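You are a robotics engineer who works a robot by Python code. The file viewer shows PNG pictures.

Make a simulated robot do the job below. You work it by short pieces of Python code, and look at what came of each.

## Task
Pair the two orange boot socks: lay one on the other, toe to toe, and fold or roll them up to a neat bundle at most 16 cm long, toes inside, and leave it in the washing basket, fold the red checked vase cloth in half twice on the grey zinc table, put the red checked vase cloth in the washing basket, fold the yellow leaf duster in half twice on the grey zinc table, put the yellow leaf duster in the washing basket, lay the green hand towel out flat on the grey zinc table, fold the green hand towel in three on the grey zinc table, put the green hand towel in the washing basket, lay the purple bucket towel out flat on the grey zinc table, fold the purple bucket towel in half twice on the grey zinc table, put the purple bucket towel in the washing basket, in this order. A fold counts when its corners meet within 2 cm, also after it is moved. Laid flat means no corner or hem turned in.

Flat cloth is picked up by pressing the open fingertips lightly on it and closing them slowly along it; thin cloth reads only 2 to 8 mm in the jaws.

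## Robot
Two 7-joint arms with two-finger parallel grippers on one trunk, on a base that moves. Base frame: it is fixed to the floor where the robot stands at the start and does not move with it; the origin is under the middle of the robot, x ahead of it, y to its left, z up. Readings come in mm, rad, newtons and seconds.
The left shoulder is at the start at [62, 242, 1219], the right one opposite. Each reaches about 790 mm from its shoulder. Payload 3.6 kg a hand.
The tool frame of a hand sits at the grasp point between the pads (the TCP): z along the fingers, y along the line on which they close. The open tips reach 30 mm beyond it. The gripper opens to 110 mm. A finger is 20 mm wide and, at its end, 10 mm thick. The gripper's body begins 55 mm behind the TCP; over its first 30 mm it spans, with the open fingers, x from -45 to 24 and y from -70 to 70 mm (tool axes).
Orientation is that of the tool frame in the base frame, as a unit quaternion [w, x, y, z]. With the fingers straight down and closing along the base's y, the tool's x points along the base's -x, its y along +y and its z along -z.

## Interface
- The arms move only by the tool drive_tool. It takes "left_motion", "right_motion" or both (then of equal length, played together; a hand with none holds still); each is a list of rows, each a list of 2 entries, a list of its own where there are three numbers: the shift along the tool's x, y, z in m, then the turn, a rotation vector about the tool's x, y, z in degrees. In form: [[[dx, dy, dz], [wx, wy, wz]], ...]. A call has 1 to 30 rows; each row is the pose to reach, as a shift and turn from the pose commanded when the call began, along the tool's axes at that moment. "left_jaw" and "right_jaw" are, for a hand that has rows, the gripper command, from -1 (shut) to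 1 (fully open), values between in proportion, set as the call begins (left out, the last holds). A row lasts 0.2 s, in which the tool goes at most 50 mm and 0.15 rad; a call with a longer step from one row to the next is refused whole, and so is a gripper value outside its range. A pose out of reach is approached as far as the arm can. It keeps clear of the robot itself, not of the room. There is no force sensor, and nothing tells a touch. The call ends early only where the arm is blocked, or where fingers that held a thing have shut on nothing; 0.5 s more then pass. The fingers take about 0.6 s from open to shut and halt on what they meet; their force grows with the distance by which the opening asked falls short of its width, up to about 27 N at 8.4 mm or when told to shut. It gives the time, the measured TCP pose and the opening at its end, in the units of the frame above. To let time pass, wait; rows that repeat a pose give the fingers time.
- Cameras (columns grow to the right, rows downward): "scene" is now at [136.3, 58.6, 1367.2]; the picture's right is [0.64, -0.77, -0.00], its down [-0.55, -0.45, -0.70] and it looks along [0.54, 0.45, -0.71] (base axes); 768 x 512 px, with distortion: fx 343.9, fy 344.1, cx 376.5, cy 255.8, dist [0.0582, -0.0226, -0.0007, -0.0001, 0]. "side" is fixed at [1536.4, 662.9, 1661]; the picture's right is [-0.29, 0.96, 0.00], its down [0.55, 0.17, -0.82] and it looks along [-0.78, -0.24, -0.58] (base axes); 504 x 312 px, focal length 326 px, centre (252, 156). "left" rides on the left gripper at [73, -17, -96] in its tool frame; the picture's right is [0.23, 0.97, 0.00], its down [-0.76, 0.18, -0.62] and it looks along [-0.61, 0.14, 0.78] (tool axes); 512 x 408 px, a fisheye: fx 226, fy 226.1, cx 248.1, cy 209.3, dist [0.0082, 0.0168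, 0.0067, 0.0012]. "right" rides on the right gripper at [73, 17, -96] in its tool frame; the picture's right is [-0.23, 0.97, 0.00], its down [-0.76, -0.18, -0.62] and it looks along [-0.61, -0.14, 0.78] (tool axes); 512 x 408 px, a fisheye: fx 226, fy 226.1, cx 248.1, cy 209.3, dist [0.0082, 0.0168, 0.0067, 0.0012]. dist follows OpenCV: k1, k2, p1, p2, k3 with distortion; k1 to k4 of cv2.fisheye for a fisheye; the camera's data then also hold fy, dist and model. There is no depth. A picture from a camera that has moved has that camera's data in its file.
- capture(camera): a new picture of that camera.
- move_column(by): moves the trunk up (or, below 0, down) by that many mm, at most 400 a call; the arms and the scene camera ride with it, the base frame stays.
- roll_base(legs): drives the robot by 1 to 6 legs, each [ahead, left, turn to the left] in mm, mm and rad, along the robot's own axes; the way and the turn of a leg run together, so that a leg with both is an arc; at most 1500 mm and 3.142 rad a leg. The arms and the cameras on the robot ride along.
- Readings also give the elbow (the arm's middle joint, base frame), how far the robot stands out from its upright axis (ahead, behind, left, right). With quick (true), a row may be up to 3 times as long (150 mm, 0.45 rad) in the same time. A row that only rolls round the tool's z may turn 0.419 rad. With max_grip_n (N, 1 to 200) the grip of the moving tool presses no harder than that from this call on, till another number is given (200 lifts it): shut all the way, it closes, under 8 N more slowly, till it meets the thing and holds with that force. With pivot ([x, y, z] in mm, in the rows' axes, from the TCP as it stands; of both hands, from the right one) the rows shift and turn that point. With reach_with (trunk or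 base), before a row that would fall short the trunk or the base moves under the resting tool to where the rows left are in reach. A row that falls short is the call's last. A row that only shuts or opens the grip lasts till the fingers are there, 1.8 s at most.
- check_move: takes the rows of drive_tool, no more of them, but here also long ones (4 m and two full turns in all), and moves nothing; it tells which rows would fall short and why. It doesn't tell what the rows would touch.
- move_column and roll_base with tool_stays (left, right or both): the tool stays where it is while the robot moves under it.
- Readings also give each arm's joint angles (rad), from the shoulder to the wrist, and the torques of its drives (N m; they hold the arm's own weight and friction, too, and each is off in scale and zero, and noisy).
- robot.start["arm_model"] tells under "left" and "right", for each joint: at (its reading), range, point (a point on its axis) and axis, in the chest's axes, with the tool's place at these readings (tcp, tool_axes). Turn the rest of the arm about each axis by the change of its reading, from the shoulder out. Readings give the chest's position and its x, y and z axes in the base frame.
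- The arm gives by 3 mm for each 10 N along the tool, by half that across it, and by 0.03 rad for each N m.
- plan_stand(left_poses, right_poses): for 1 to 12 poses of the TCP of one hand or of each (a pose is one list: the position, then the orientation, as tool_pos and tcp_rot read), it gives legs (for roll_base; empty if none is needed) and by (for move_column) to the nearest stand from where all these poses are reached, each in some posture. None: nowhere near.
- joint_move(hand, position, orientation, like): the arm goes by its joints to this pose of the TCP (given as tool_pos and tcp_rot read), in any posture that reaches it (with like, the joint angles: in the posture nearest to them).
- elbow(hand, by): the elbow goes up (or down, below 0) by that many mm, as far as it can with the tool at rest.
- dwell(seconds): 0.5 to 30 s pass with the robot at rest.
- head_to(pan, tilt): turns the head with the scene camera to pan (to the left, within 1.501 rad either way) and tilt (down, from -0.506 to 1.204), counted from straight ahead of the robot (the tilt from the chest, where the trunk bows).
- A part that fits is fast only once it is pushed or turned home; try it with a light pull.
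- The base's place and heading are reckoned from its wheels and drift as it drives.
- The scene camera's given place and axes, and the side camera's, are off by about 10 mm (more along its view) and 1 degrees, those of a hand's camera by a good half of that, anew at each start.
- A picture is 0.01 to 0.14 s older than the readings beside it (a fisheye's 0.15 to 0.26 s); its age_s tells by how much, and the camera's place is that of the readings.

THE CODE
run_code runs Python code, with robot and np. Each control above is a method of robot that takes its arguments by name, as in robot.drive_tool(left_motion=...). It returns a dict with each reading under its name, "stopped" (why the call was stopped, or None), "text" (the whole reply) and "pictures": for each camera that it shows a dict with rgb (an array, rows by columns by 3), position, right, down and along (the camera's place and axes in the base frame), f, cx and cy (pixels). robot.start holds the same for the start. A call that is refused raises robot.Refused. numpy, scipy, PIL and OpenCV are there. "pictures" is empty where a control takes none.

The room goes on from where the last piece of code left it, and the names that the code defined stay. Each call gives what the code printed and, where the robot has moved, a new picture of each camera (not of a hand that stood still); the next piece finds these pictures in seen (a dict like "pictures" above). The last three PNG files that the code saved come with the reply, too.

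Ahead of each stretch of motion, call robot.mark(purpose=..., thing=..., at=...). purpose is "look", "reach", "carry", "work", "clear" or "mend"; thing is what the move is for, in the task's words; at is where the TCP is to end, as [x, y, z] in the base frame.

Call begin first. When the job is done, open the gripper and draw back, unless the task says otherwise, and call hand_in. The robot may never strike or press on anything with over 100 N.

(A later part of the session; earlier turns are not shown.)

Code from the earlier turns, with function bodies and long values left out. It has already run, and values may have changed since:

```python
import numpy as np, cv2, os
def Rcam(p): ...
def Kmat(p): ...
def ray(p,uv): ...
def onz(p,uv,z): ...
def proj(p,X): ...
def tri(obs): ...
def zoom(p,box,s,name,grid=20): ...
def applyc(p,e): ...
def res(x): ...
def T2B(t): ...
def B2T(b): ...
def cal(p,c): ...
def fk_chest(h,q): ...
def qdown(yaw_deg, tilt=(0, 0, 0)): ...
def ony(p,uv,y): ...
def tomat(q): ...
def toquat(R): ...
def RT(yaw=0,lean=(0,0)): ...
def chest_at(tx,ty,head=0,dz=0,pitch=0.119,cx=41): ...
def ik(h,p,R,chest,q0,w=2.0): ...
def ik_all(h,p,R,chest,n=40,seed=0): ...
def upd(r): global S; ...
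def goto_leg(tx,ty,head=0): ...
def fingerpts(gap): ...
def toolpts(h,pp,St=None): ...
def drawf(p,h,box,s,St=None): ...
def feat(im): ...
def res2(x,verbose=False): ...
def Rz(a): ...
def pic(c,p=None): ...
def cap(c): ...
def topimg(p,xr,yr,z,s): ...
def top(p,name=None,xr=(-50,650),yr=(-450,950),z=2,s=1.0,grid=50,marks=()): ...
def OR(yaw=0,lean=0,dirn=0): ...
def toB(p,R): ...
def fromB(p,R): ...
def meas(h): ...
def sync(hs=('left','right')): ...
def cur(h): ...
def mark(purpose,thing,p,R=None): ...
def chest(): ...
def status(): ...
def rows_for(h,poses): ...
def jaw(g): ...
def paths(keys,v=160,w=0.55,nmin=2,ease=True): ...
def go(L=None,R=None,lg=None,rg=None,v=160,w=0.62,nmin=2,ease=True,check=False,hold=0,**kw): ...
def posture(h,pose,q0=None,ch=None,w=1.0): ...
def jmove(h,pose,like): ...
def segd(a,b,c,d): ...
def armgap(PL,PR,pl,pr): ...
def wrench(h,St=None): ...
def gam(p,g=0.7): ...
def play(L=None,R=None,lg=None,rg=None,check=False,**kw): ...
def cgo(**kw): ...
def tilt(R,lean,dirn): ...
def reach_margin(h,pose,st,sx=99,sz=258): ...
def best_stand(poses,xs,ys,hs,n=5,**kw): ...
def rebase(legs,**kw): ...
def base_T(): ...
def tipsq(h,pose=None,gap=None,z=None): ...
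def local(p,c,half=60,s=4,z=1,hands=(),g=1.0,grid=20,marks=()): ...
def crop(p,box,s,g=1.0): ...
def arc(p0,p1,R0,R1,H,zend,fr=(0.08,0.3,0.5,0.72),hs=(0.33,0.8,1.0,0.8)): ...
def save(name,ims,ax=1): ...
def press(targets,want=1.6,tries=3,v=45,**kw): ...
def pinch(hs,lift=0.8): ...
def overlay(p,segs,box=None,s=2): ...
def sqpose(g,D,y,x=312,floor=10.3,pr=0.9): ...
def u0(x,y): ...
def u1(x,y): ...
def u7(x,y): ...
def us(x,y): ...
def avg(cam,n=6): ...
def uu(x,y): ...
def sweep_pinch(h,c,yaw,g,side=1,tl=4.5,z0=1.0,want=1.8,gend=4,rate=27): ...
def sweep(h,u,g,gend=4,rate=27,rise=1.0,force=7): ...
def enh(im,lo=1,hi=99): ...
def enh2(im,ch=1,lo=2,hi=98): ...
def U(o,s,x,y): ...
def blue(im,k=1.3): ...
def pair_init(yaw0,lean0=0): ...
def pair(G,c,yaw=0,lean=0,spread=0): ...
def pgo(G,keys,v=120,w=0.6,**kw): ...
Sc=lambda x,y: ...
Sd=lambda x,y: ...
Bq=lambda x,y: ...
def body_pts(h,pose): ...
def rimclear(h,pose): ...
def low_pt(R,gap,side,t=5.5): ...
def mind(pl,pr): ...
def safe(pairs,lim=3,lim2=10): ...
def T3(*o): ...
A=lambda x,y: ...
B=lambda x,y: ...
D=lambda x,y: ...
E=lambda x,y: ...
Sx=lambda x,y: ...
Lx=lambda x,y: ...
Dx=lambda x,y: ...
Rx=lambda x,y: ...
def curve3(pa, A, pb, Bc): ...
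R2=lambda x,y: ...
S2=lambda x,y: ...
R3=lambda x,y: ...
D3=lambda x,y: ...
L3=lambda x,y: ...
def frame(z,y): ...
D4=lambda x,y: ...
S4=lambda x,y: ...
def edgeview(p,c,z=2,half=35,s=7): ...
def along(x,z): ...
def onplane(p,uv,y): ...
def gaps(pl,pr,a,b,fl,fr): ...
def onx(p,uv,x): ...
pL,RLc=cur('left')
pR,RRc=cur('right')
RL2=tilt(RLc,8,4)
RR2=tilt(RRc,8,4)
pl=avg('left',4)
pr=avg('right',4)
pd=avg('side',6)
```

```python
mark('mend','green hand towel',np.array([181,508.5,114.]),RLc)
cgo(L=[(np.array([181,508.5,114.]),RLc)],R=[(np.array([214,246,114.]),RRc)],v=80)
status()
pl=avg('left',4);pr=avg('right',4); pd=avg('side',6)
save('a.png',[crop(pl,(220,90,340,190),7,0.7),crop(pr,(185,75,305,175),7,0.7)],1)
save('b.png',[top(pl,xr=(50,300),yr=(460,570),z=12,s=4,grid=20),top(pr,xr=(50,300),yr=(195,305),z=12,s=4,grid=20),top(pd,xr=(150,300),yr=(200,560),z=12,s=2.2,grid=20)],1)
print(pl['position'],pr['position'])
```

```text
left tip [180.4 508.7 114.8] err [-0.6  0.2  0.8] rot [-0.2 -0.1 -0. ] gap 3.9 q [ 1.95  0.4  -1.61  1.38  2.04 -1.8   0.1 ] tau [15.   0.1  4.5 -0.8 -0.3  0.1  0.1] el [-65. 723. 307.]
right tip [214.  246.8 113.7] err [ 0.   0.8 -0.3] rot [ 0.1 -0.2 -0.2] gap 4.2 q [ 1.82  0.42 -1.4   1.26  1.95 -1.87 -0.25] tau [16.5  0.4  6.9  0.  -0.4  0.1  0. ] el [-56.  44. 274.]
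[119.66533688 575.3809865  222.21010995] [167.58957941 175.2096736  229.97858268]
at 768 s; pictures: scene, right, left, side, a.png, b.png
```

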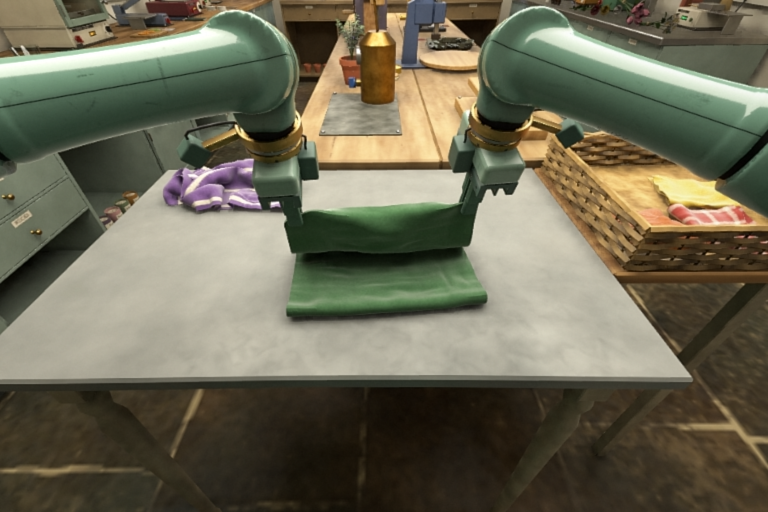

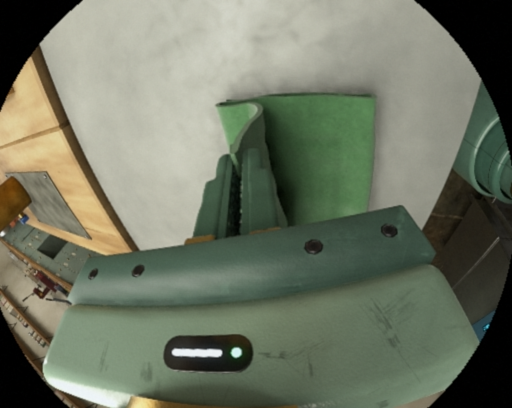

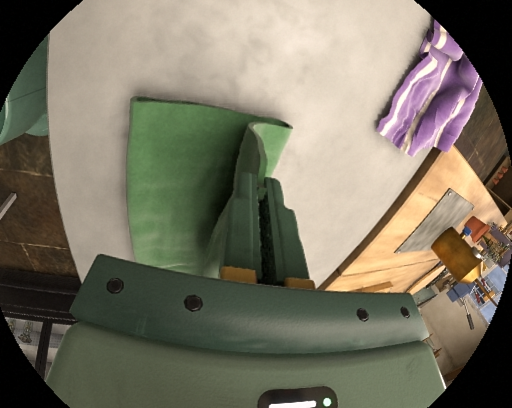

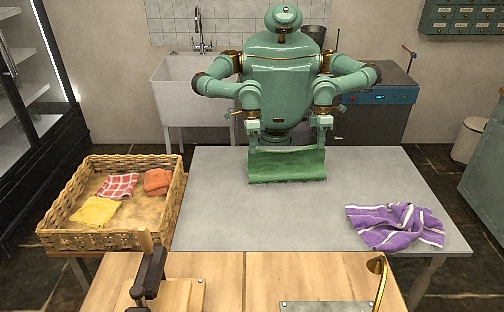

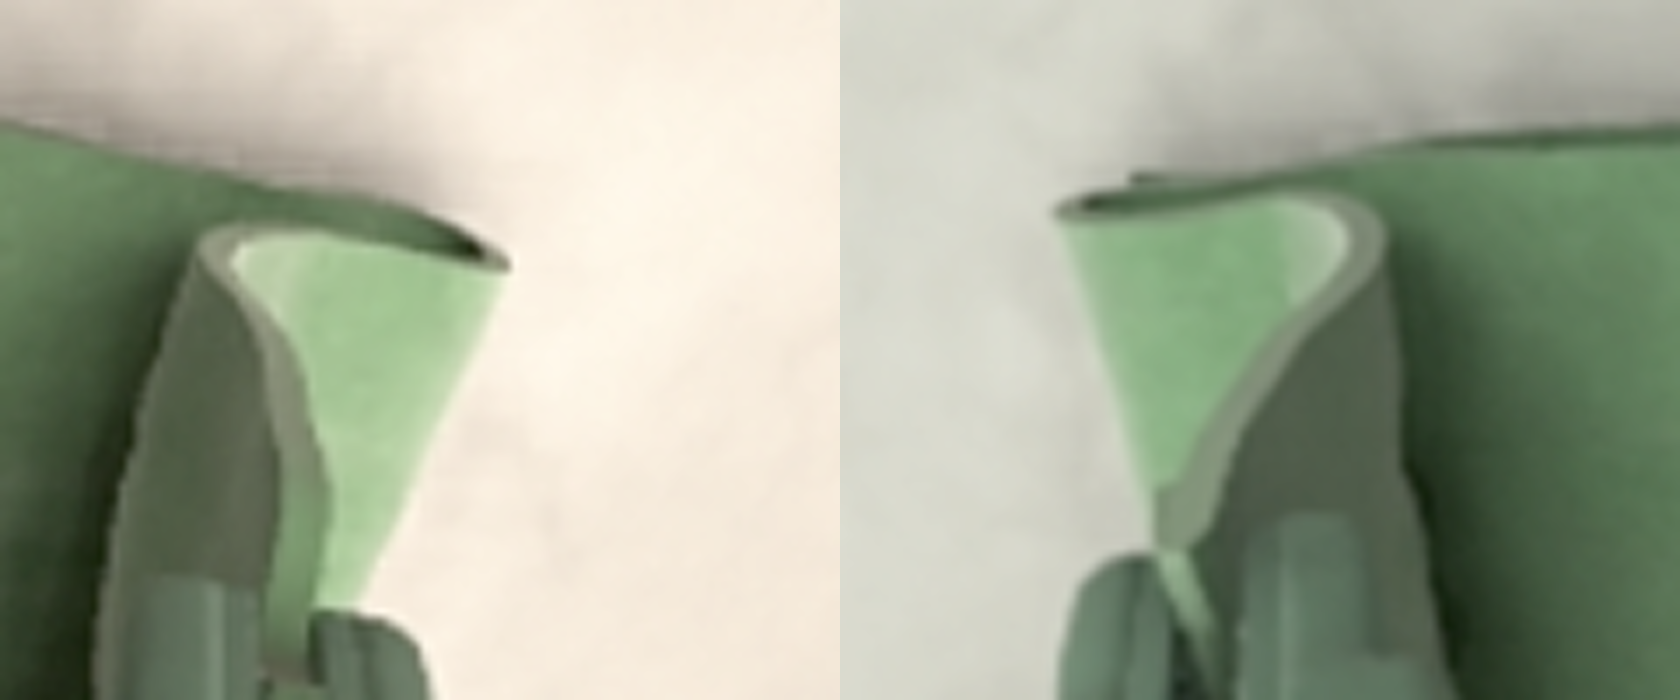

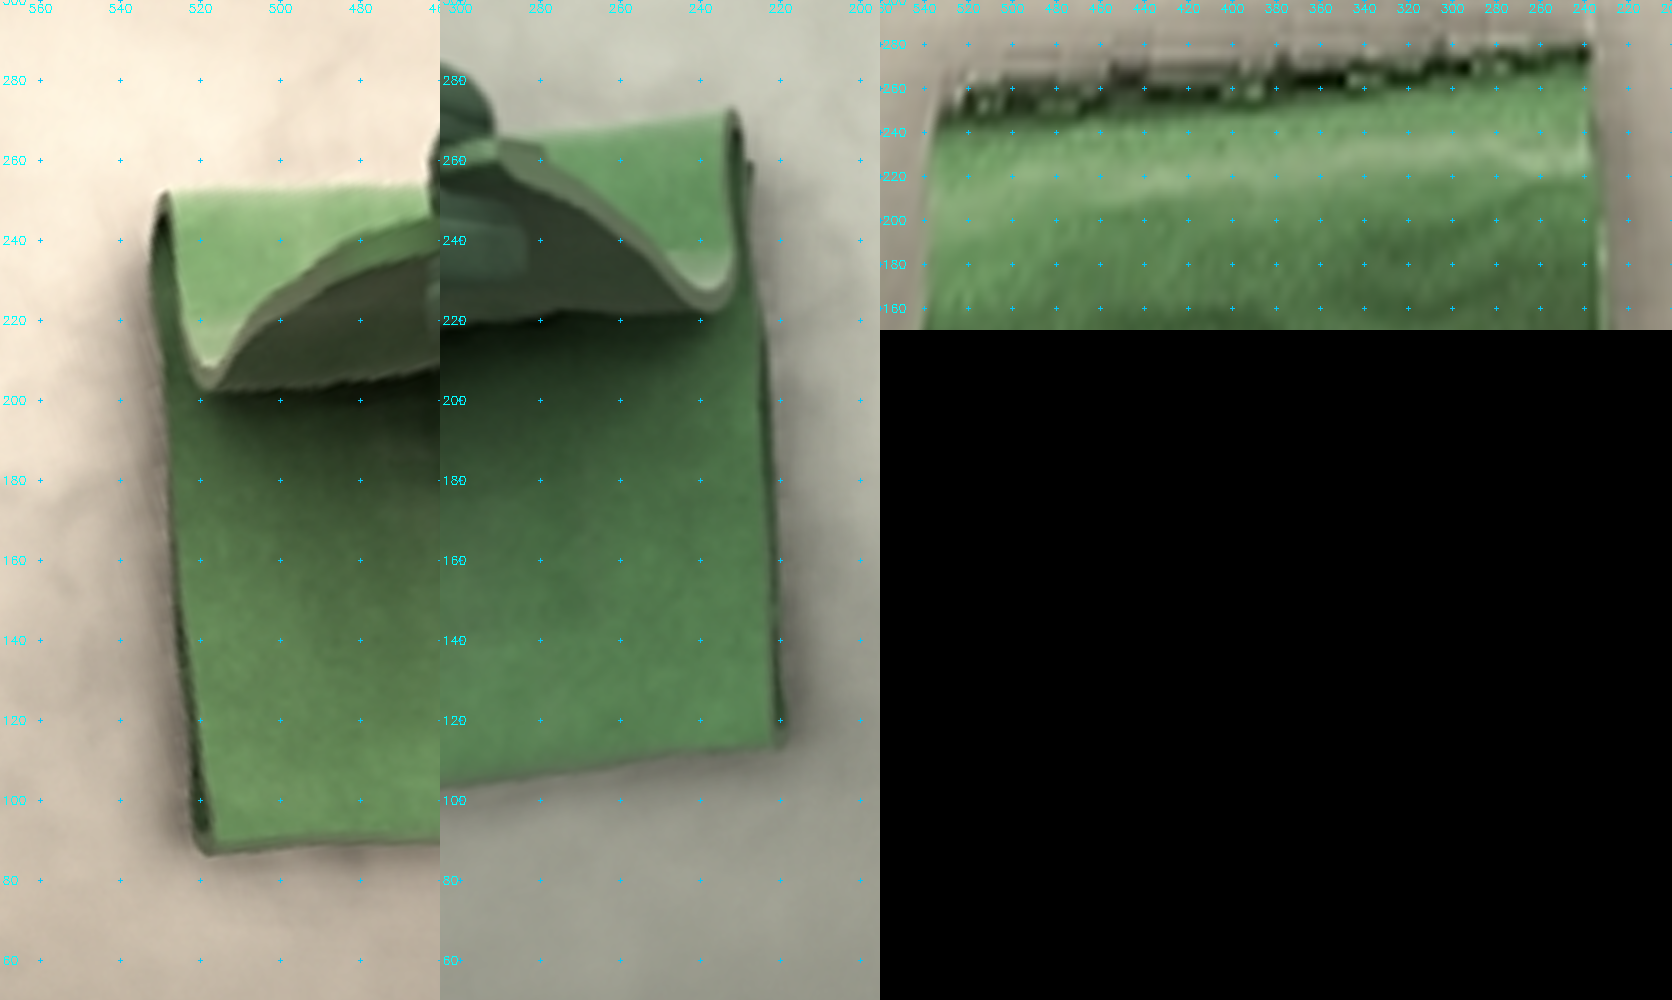

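```python
mark('work','green hand towel',np.array([107,503,17.]),RLc)
cgo(L=[(np.array([182,508.5,109.]),RLc),(np.array([152,507,78.]),RL2),(np.array([122,505,45.]),RL2)],R=[(np.array([220,246,109.]),RRc),(np.array([188,244,78.]),RR2),(np.array([155,242,45.]),RR2)],v=70)
status()
pl=avg('left',4);pr=avg('right',4); pd=avg('side',6)
save('a.png',[crop(pl,(150,100,400,240),3.3,0.7),crop(pr,(130,85,380,225),3.3,0.7)],1)
save('b.png',[top(pl,xr=(50,300),yr=(460,570),z=12,s=4,grid=20),top(pr,xr=(50,300),yr=(195,305),z=12,s=4,grid=20),top(pd,xr=(150,300),yr=(200,560),z=12,s=2.2,grid=20)],1)
print(pl['position'],pr['position'])
```

```text
left tip [121.6 505.3  45.4] err [-0.4  0.3  0.4] rot [-0.2  0.4  0. ] gap 3.9 q [ 1.88  0.53 -1.72  1.83  1.72 -1.66  0.39] tau [13.6  0.2  4.7 -0.3 -0.3 -0.2  0. ] el [-78. 762. 280.]
right tip [154.6 242.2  45. ] err [-0.4  0.2 -0. ] rot [-0.1 -0.1 -0.2] gap 4.2 q [ 1.69  0.63 -1.48  1.76  1.64 -1.69 -0.02] tau [14.8  0.2  8.2 -0.1 -0.6  0.  -0. ] el [-83. -16. 234.]
[ 46.6926619  570.71233564 144.91964294] [ 92.52743997 170.01697501 153.48239756]
at 770 s; pictures: scene, right, left, side, a.png, b.png
```

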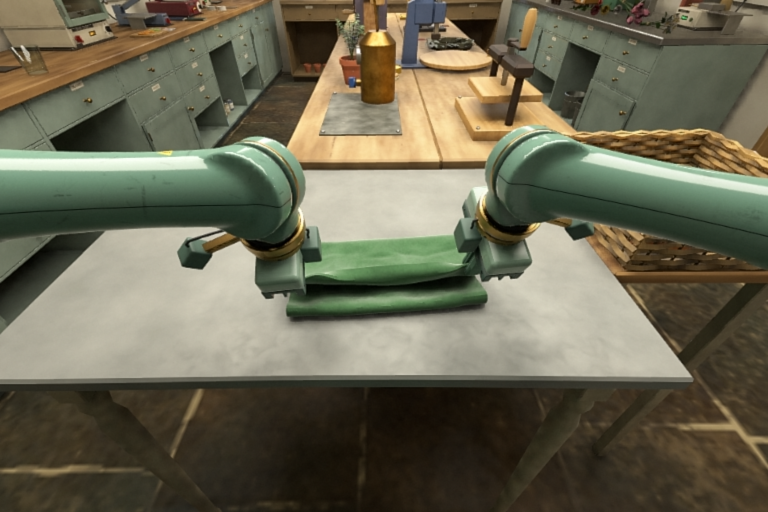

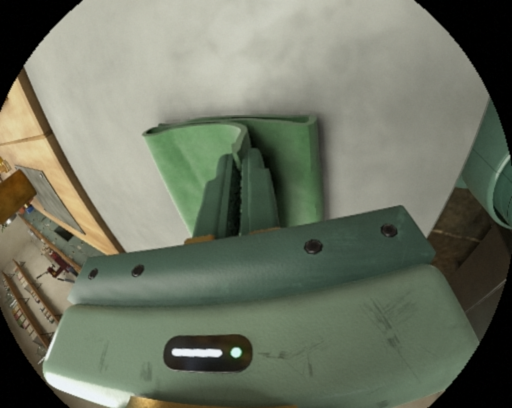

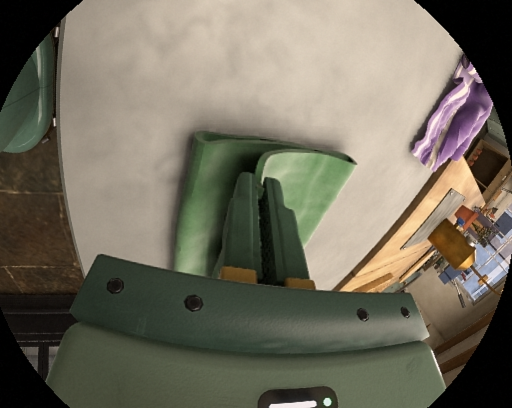

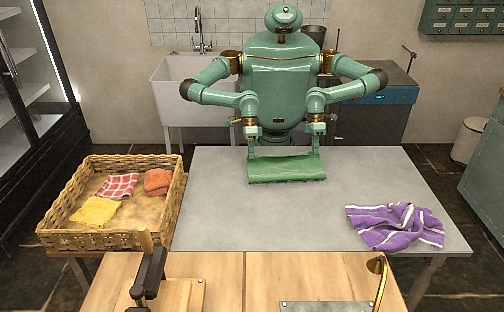

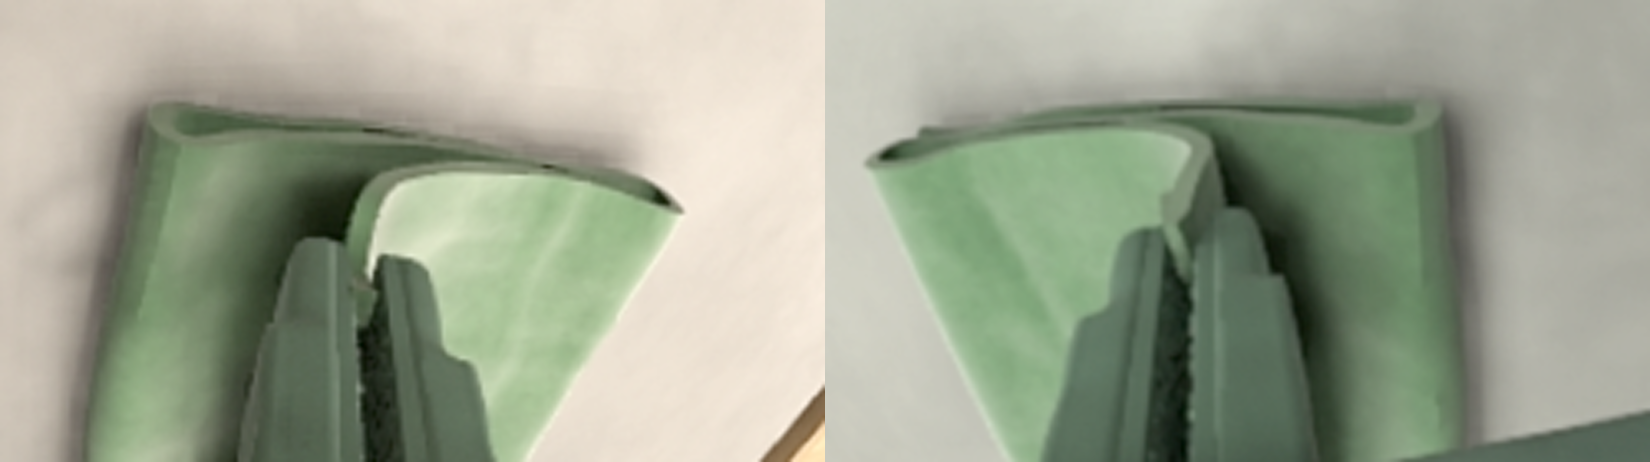

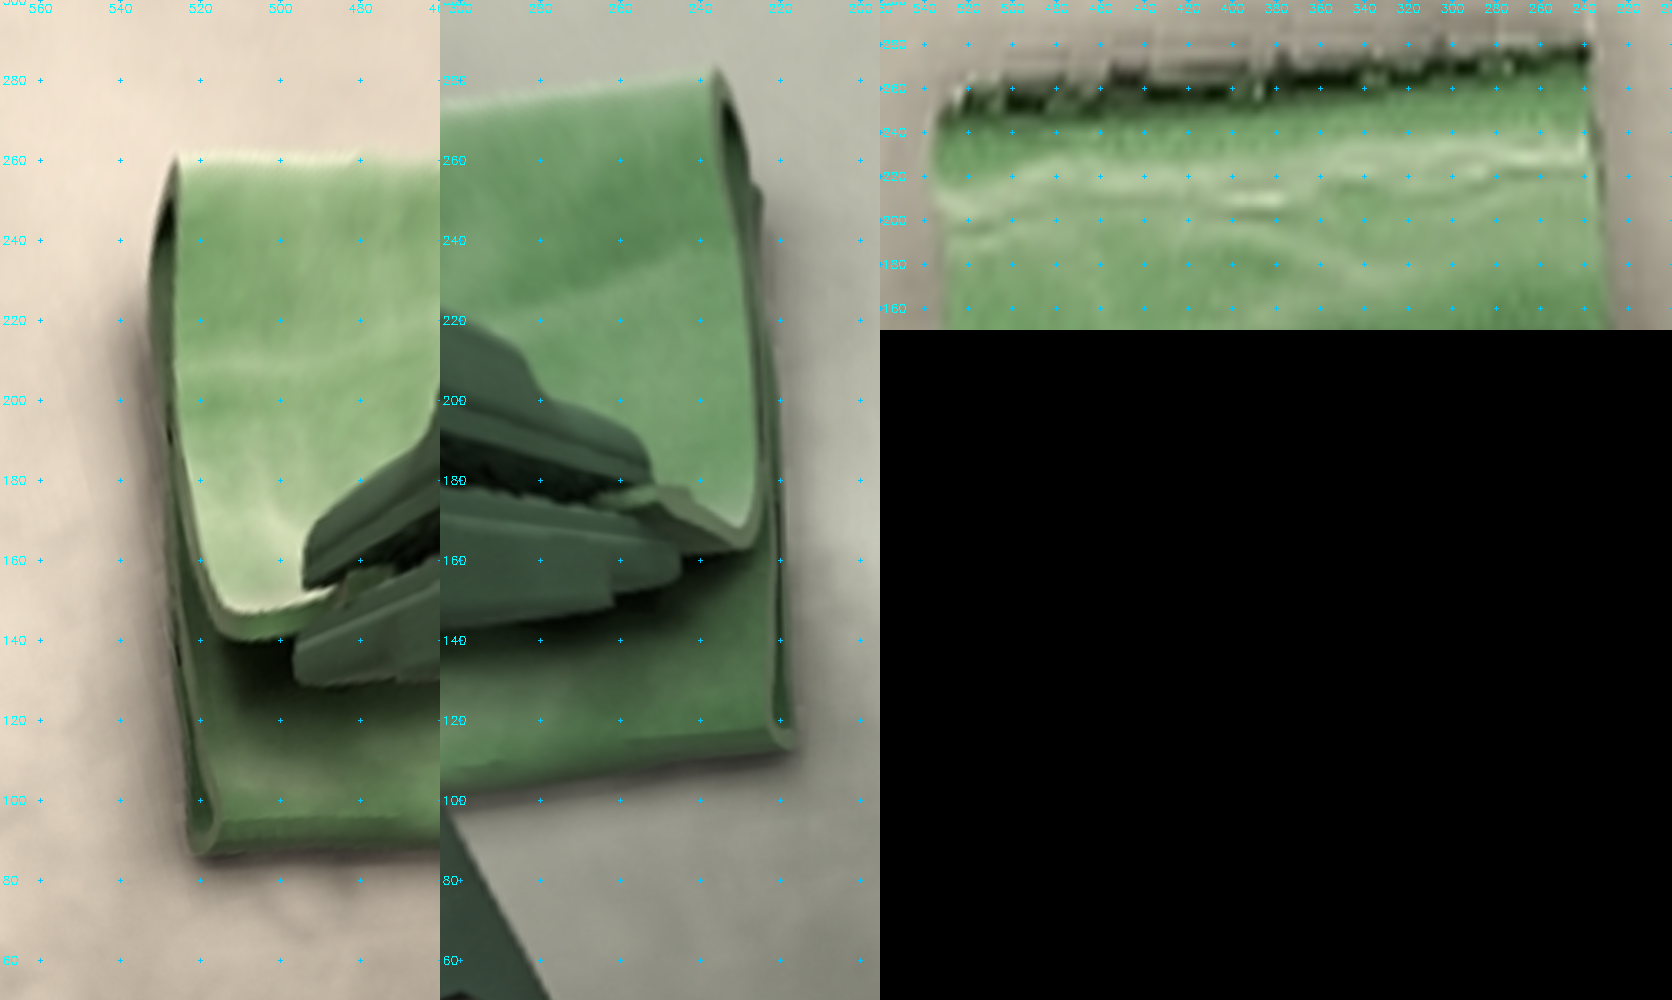

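```python
RL3=tilt(RLc,22,4); RR3=tilt(RRc,22,4)
cgo(L=[(np.array([108,503.5,23.]),RL3)],R=[(np.array([138,241,23.]),RR3)],v=60)
mark('clear','green hand towel',np.array([60,500,70.]),RL3)
play(L=[(np.array([107,503.5,24.5]),RL3)]*2,R=[(np.array([137,241,24.5]),RR3)]*2,lg=19,rg=19)
cgo(L=[(np.array([82,502,35.]),RL3),(np.array([72,490,75.]),RL3)],R=[(np.array([110,239.5,35.]),RR3),(np.array([95,255,75.]),RR3)],v=90)
status()
pl=avg('left',4);pr=avg('right',4); pd=avg('side',6); ps=avg('scene',4)
save('a.png',[crop(pl,(170,70,420,240),3.3,0.7),crop(pr,(90,55,340,225),3.3,0.7)],1)
save('b.png',[top(pl,xr=(50,300),yr=(420,570),z=12,s=4,grid=20),top(pr,xr=(50,300),yr=(195,345),z=12,s=4,grid=20)],1)
save('c.png',[crop(ps,(270,220,510,340),4,0.8),crop(pd,(235,140,345,195),6,0.8)],1)
print(pl['position'],pr['position'])
```

```text
left tip [ 71.2 490.2  75.5] err [-0.8  0.2  0.5] rot [-0.2 -0.3 -0. ] gap 19.0 q [ 1.96  0.54 -1.78  2.18  1.54 -1.83  0.83] tau [12.4  0.1  4.4 -0.1 -0.5 -0.3  0.1] el [-81. 763. 299.]
right tip [ 94.7 256.1  74.6] err [-0.3  1.1 -0.4] rot [ 0.   0.2 -0.2] gap 19.2 q [ 1.69  0.72 -1.49  2.18  1.43 -1.81  0.35] tau [12.7 -0.3  7.6  0.1 -0.6 -0.1 -0.1] el [-99. -39. 235.]
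[-26.48966921 554.04567155 153.84317588] [  9.04919576 182.10314295 164.31679396]
at 774 s; pictures: scene, right, left, side, a.png, b.png, c.png
```

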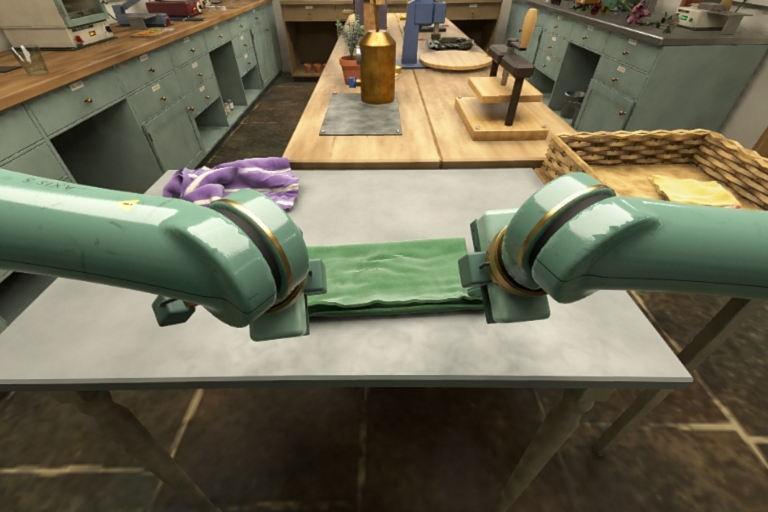

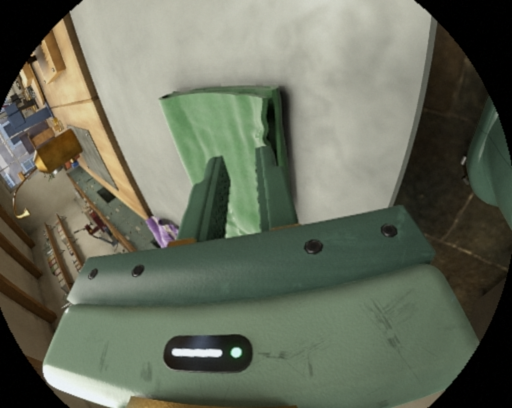

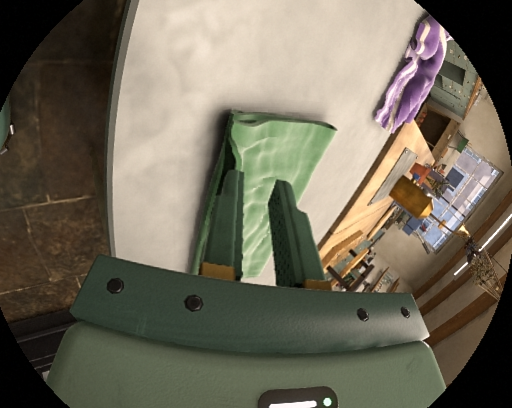

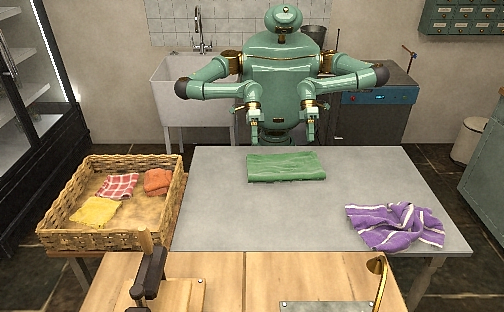

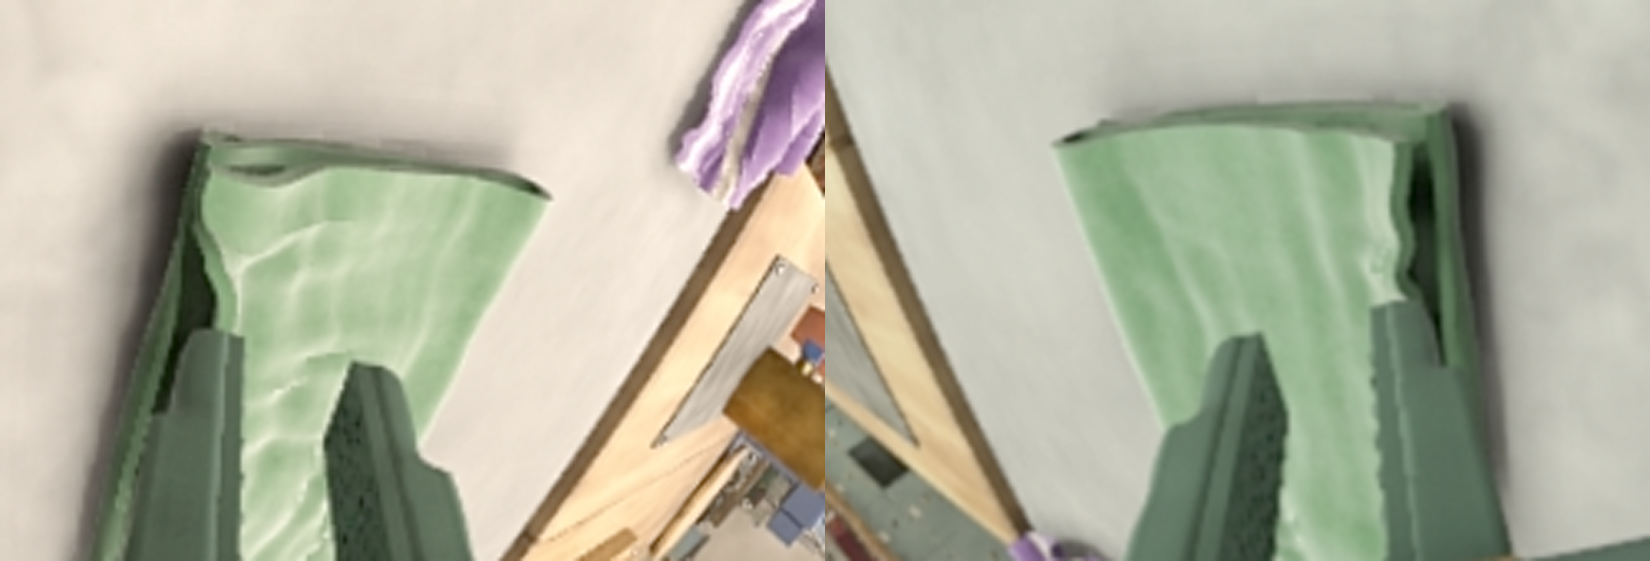

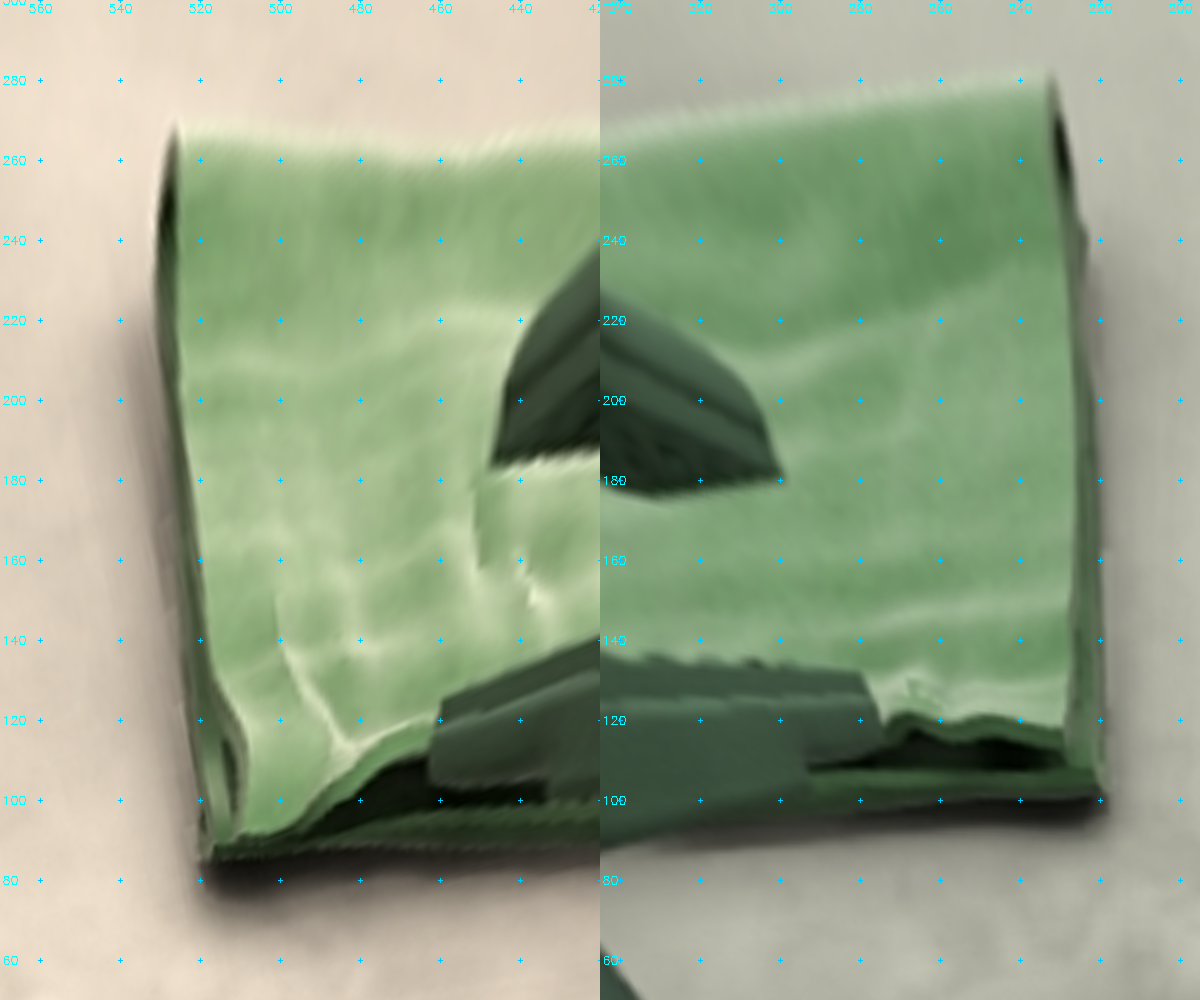

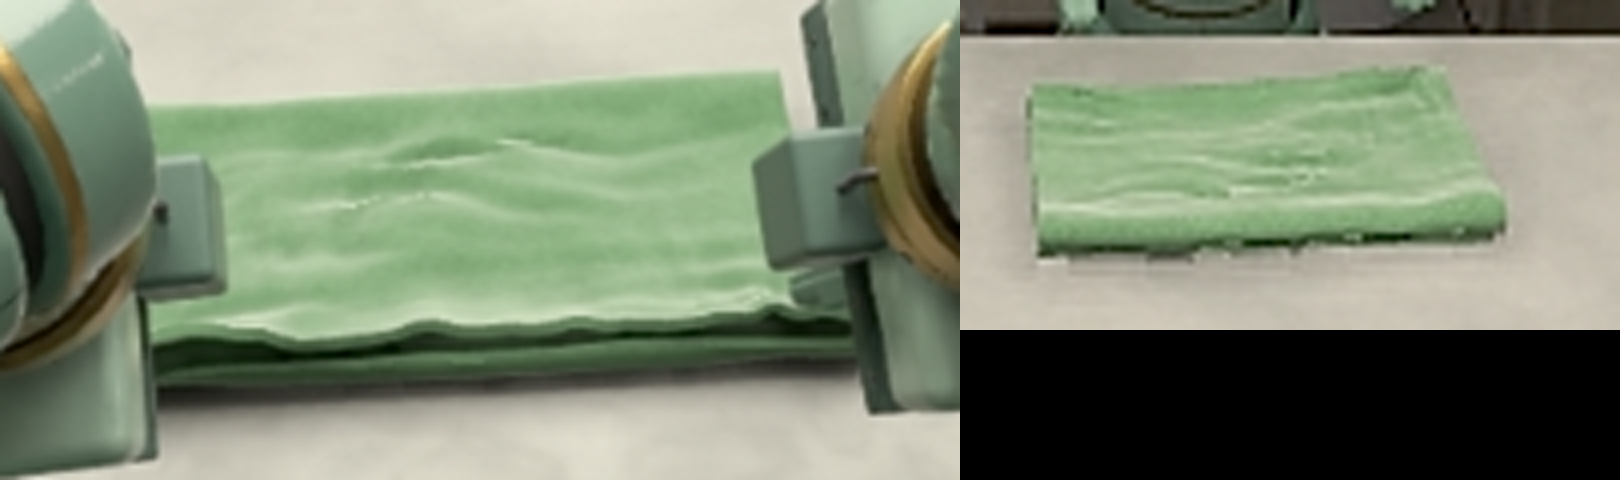

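```python
pl=avg('left',8);pr=avg('right',8); pd=avg('side',12)
save('a.png',[crop(pr,(150,75,300,120),11,0.7),crop(pl,(215,100,365,145),11,0.7)],0)
save('b.png',[crop(pd,(240,145,335,190),17,0.8)],0)
```

```text
at 774 s; pictures: a.png, b.png
```

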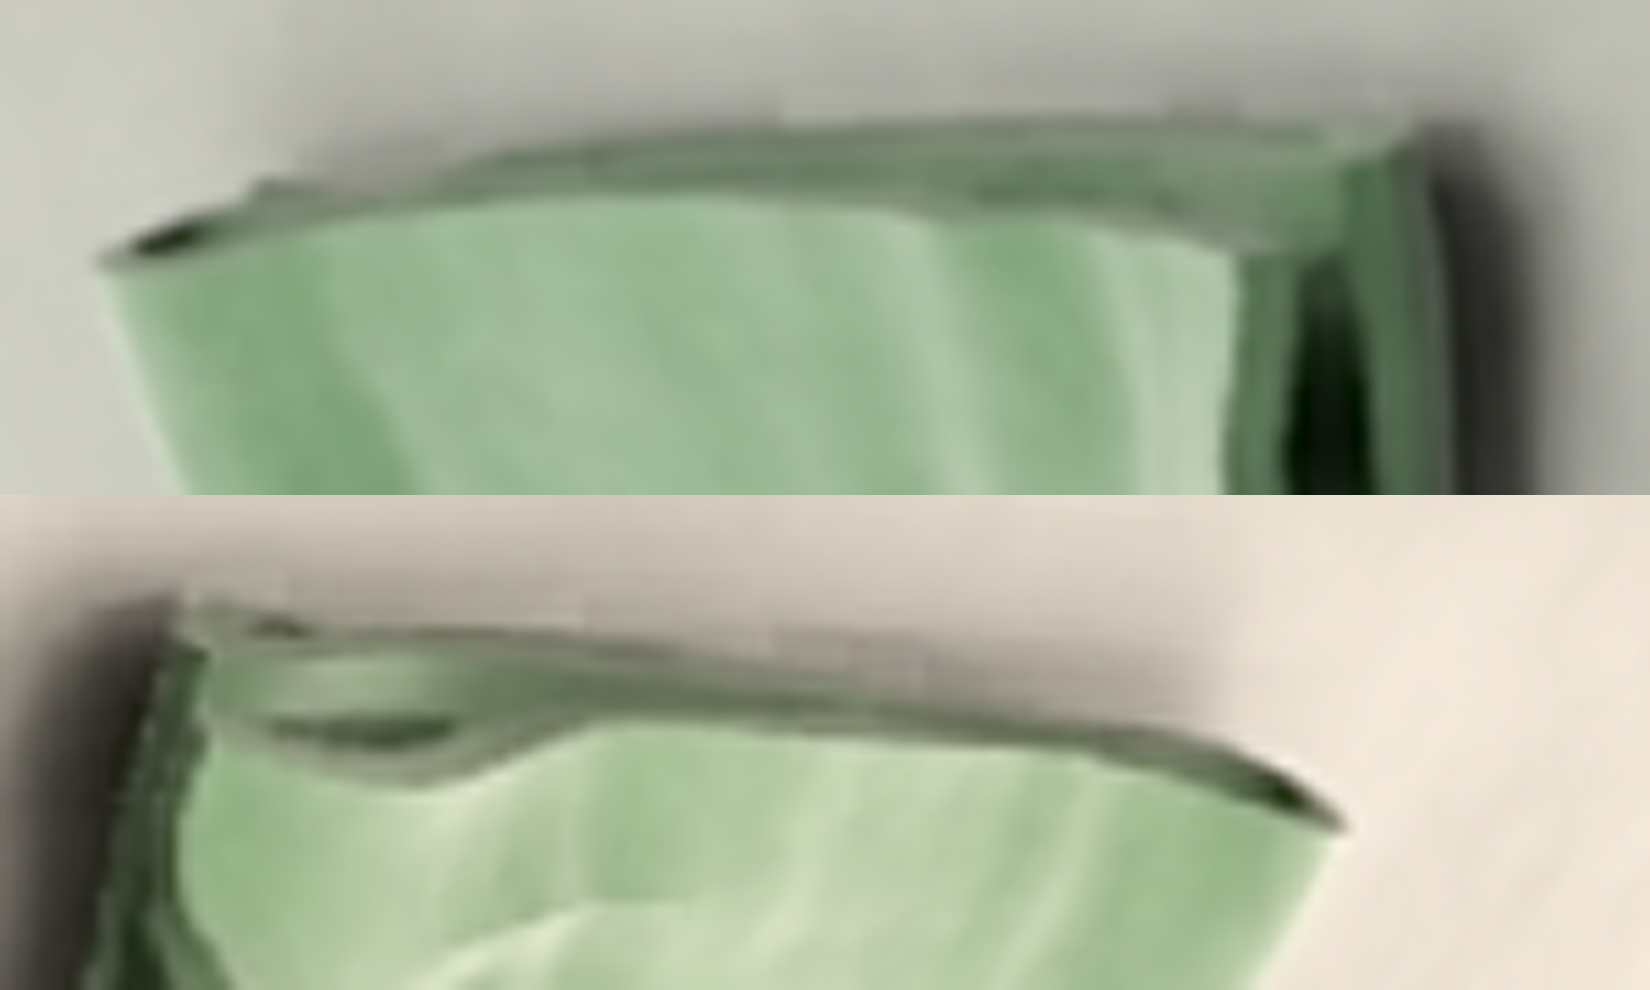

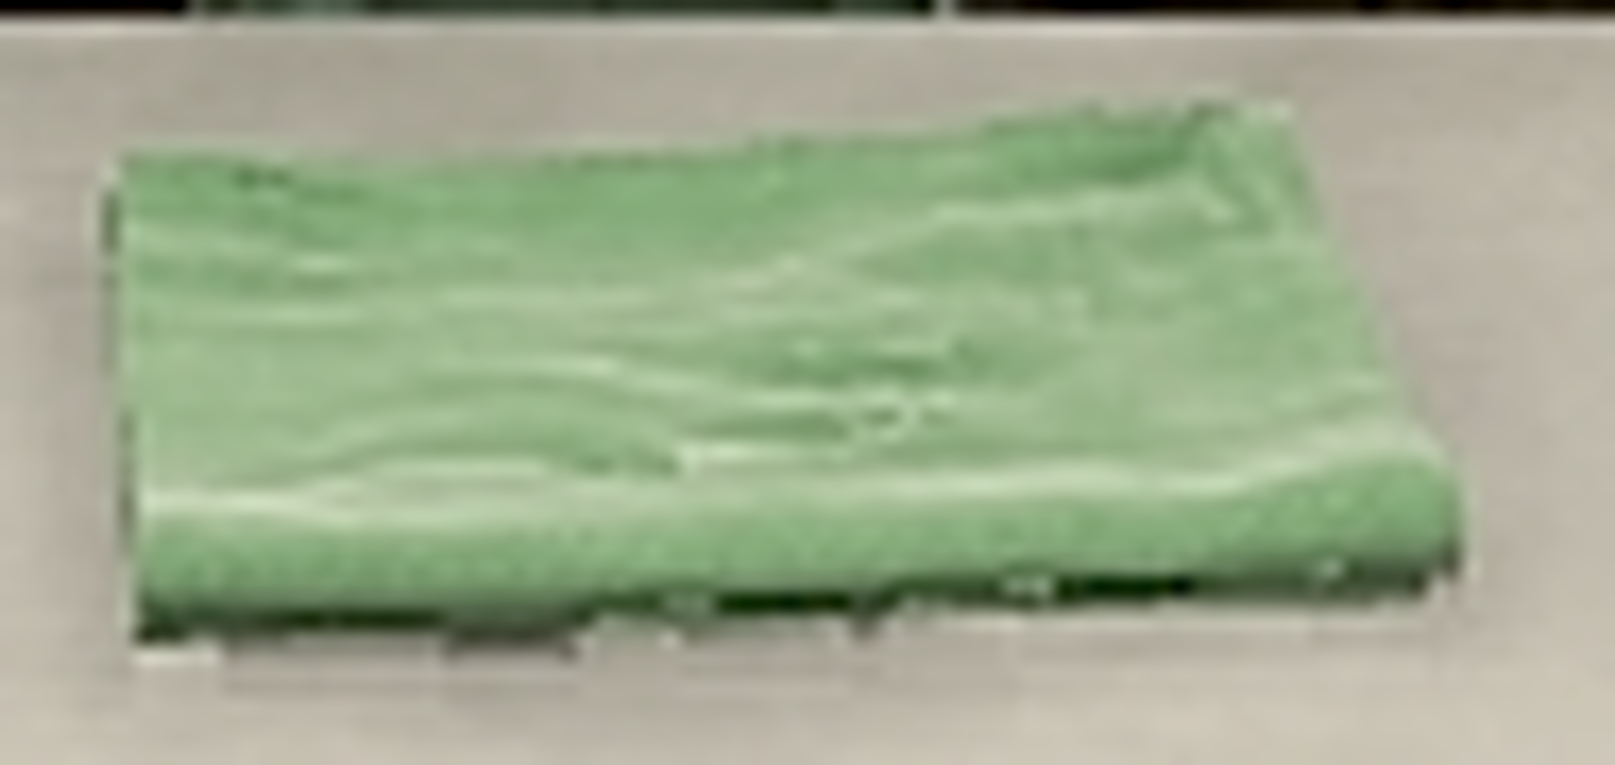

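```python
R_=lambda x,y:U((150,75),11,x,y); L_=lambda x,y:U((215,100),11,x,y-495); D_=lambda x,y:U((240,145),17,x,y)
print('R flap',onz(pr,R_(262,180),3).round(1),'side',onz(pd,D_(135,645),1).round(1))
print('R apex',[onz(pr,R_(100,262),z)[0].round(1) for z in (12,16,20)],T3((pr,R_(100,262)),(pd,D_(138,575))))
print('R A',[onz(pr,R_(1410,135),z)[0].round(1) for z in (4,7,10)],T3((pr,R_(1350,160)),(pd,D_(105,205))))
print('R far',[onz(pr,R_(1245,255),z)[0].round(1) for z in (16,20,24)],T3((pr,R_(1245,258)),(pd,D_(122,155))))
print('L apex',T3((pl,L_(1348,828)),(pd,D_(1462,515))),'flap side',onz(pd,D_(1425,592),1).round(1))
print('L A',[onz(pl,L_(175,620),z)[0].round(1) for z in (4,7,10)])
print('L far',T3((pl,L_(205,740)),(pd,D_(1285,110))))
```

```text
R flap [[254.6 225.7   3. ]] side [[259.5 234.9   1. ]]
R apex [array([279.2, 232. ,  12. ]), array([272.1, 230.7,  16. ]), array([265. , 229.4,  20. ])] (array([261.6, 232.3,  22.1]), array([3.5, 3.5]))
R A [array([107. , 221.2,   4. ]), array([105.2, 220.4,   7. ]), array([103.4, 219.7,  10. ])] (array([107. , 223.5,  12.3]), array([2.1, 2.1]))
R far [array([114.4, 228.1,  16. ]), array([111.5, 226.9,  20. ]), array([108.7, 225.7,  24. ])] (array([106.7, 227.5,  26.8]), array([2.4, 2.4]))
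L apex (array([242.1, 530. ,  24.3]), array([0.8, 0.8])) flap side [[240.7 525.7   1. ]]
L A [array([ 91.2, 516.6,   4. ]), array([ 88.9, 517.3,   7. ]), array([ 86.5, 518.1,  10. ])]
L far (array([ 81.6, 515. ,  24.1]), array([1.4, 1.4]))
at 774 s; pictures: none, as the robot has not moved
```

```python
RL=OR(-90+4,20,4); RR=OR(90+4,20,4)
mark('reach','green hand towel',np.array([125,467,12.]),RL)
cgo(L=[(np.array([105,475,62.]),tilt(RL,6,4)),(np.array([124,467,32.]),RL)],R=[(np.array([120,270,62.]),tilt(RR,6,4)),(np.array([137,277.5,32.]),RR)],v=90,lg=0,rg=0)
pl=avg('left',4);pr=avg('right',4)
save('b.png',[top(pl,xr=(-40,300),yr=(420,570),z=0,s=3.5,grid=20),top(pr,xr=(-40,300),yr=(175,325),z=0,s=3.5,grid=20)],1)
press({'left':([124,467],11.5,RL),'right':([137,277.5],11.5,RR)},want=1.3)
status()
pl2=avg('left',4);pr2=avg('right',4)
save('a.png',[crop(pl2,(150,70,420,260),3,0.7),crop(pr2,(80,55,350,245),3,0.7)],1)
```

```text
z {'left': 11.5, 'right': 11.5} give {'left': 2.0, 'right': 2.5}
left tip [124.  467.   13.5] err [ 0. -0.  2.] rot [ 0.2  0.  -0. ] gap 0.0 q [ 1.79  0.41 -1.7   1.7   1.71 -1.66  0.32] tau [12.4  0.2  3.8  0.3 -0.1  0.1  0.1] el [-63. 726. 256.]
right tip [136.1 277.7  14. ] err [-0.9  0.2  2.5] rot [-0.1 -0.1  0.1] gap 0.0 q [ 1.64  0.52 -1.49  1.72  1.66 -1.74  0.11] tau [12.2  0.   6.8  0.8 -0.2  0.2  0. ] el [-70.  15. 218.]
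at 776 s; pictures: scene, right, left, side, b.png, a.png
```

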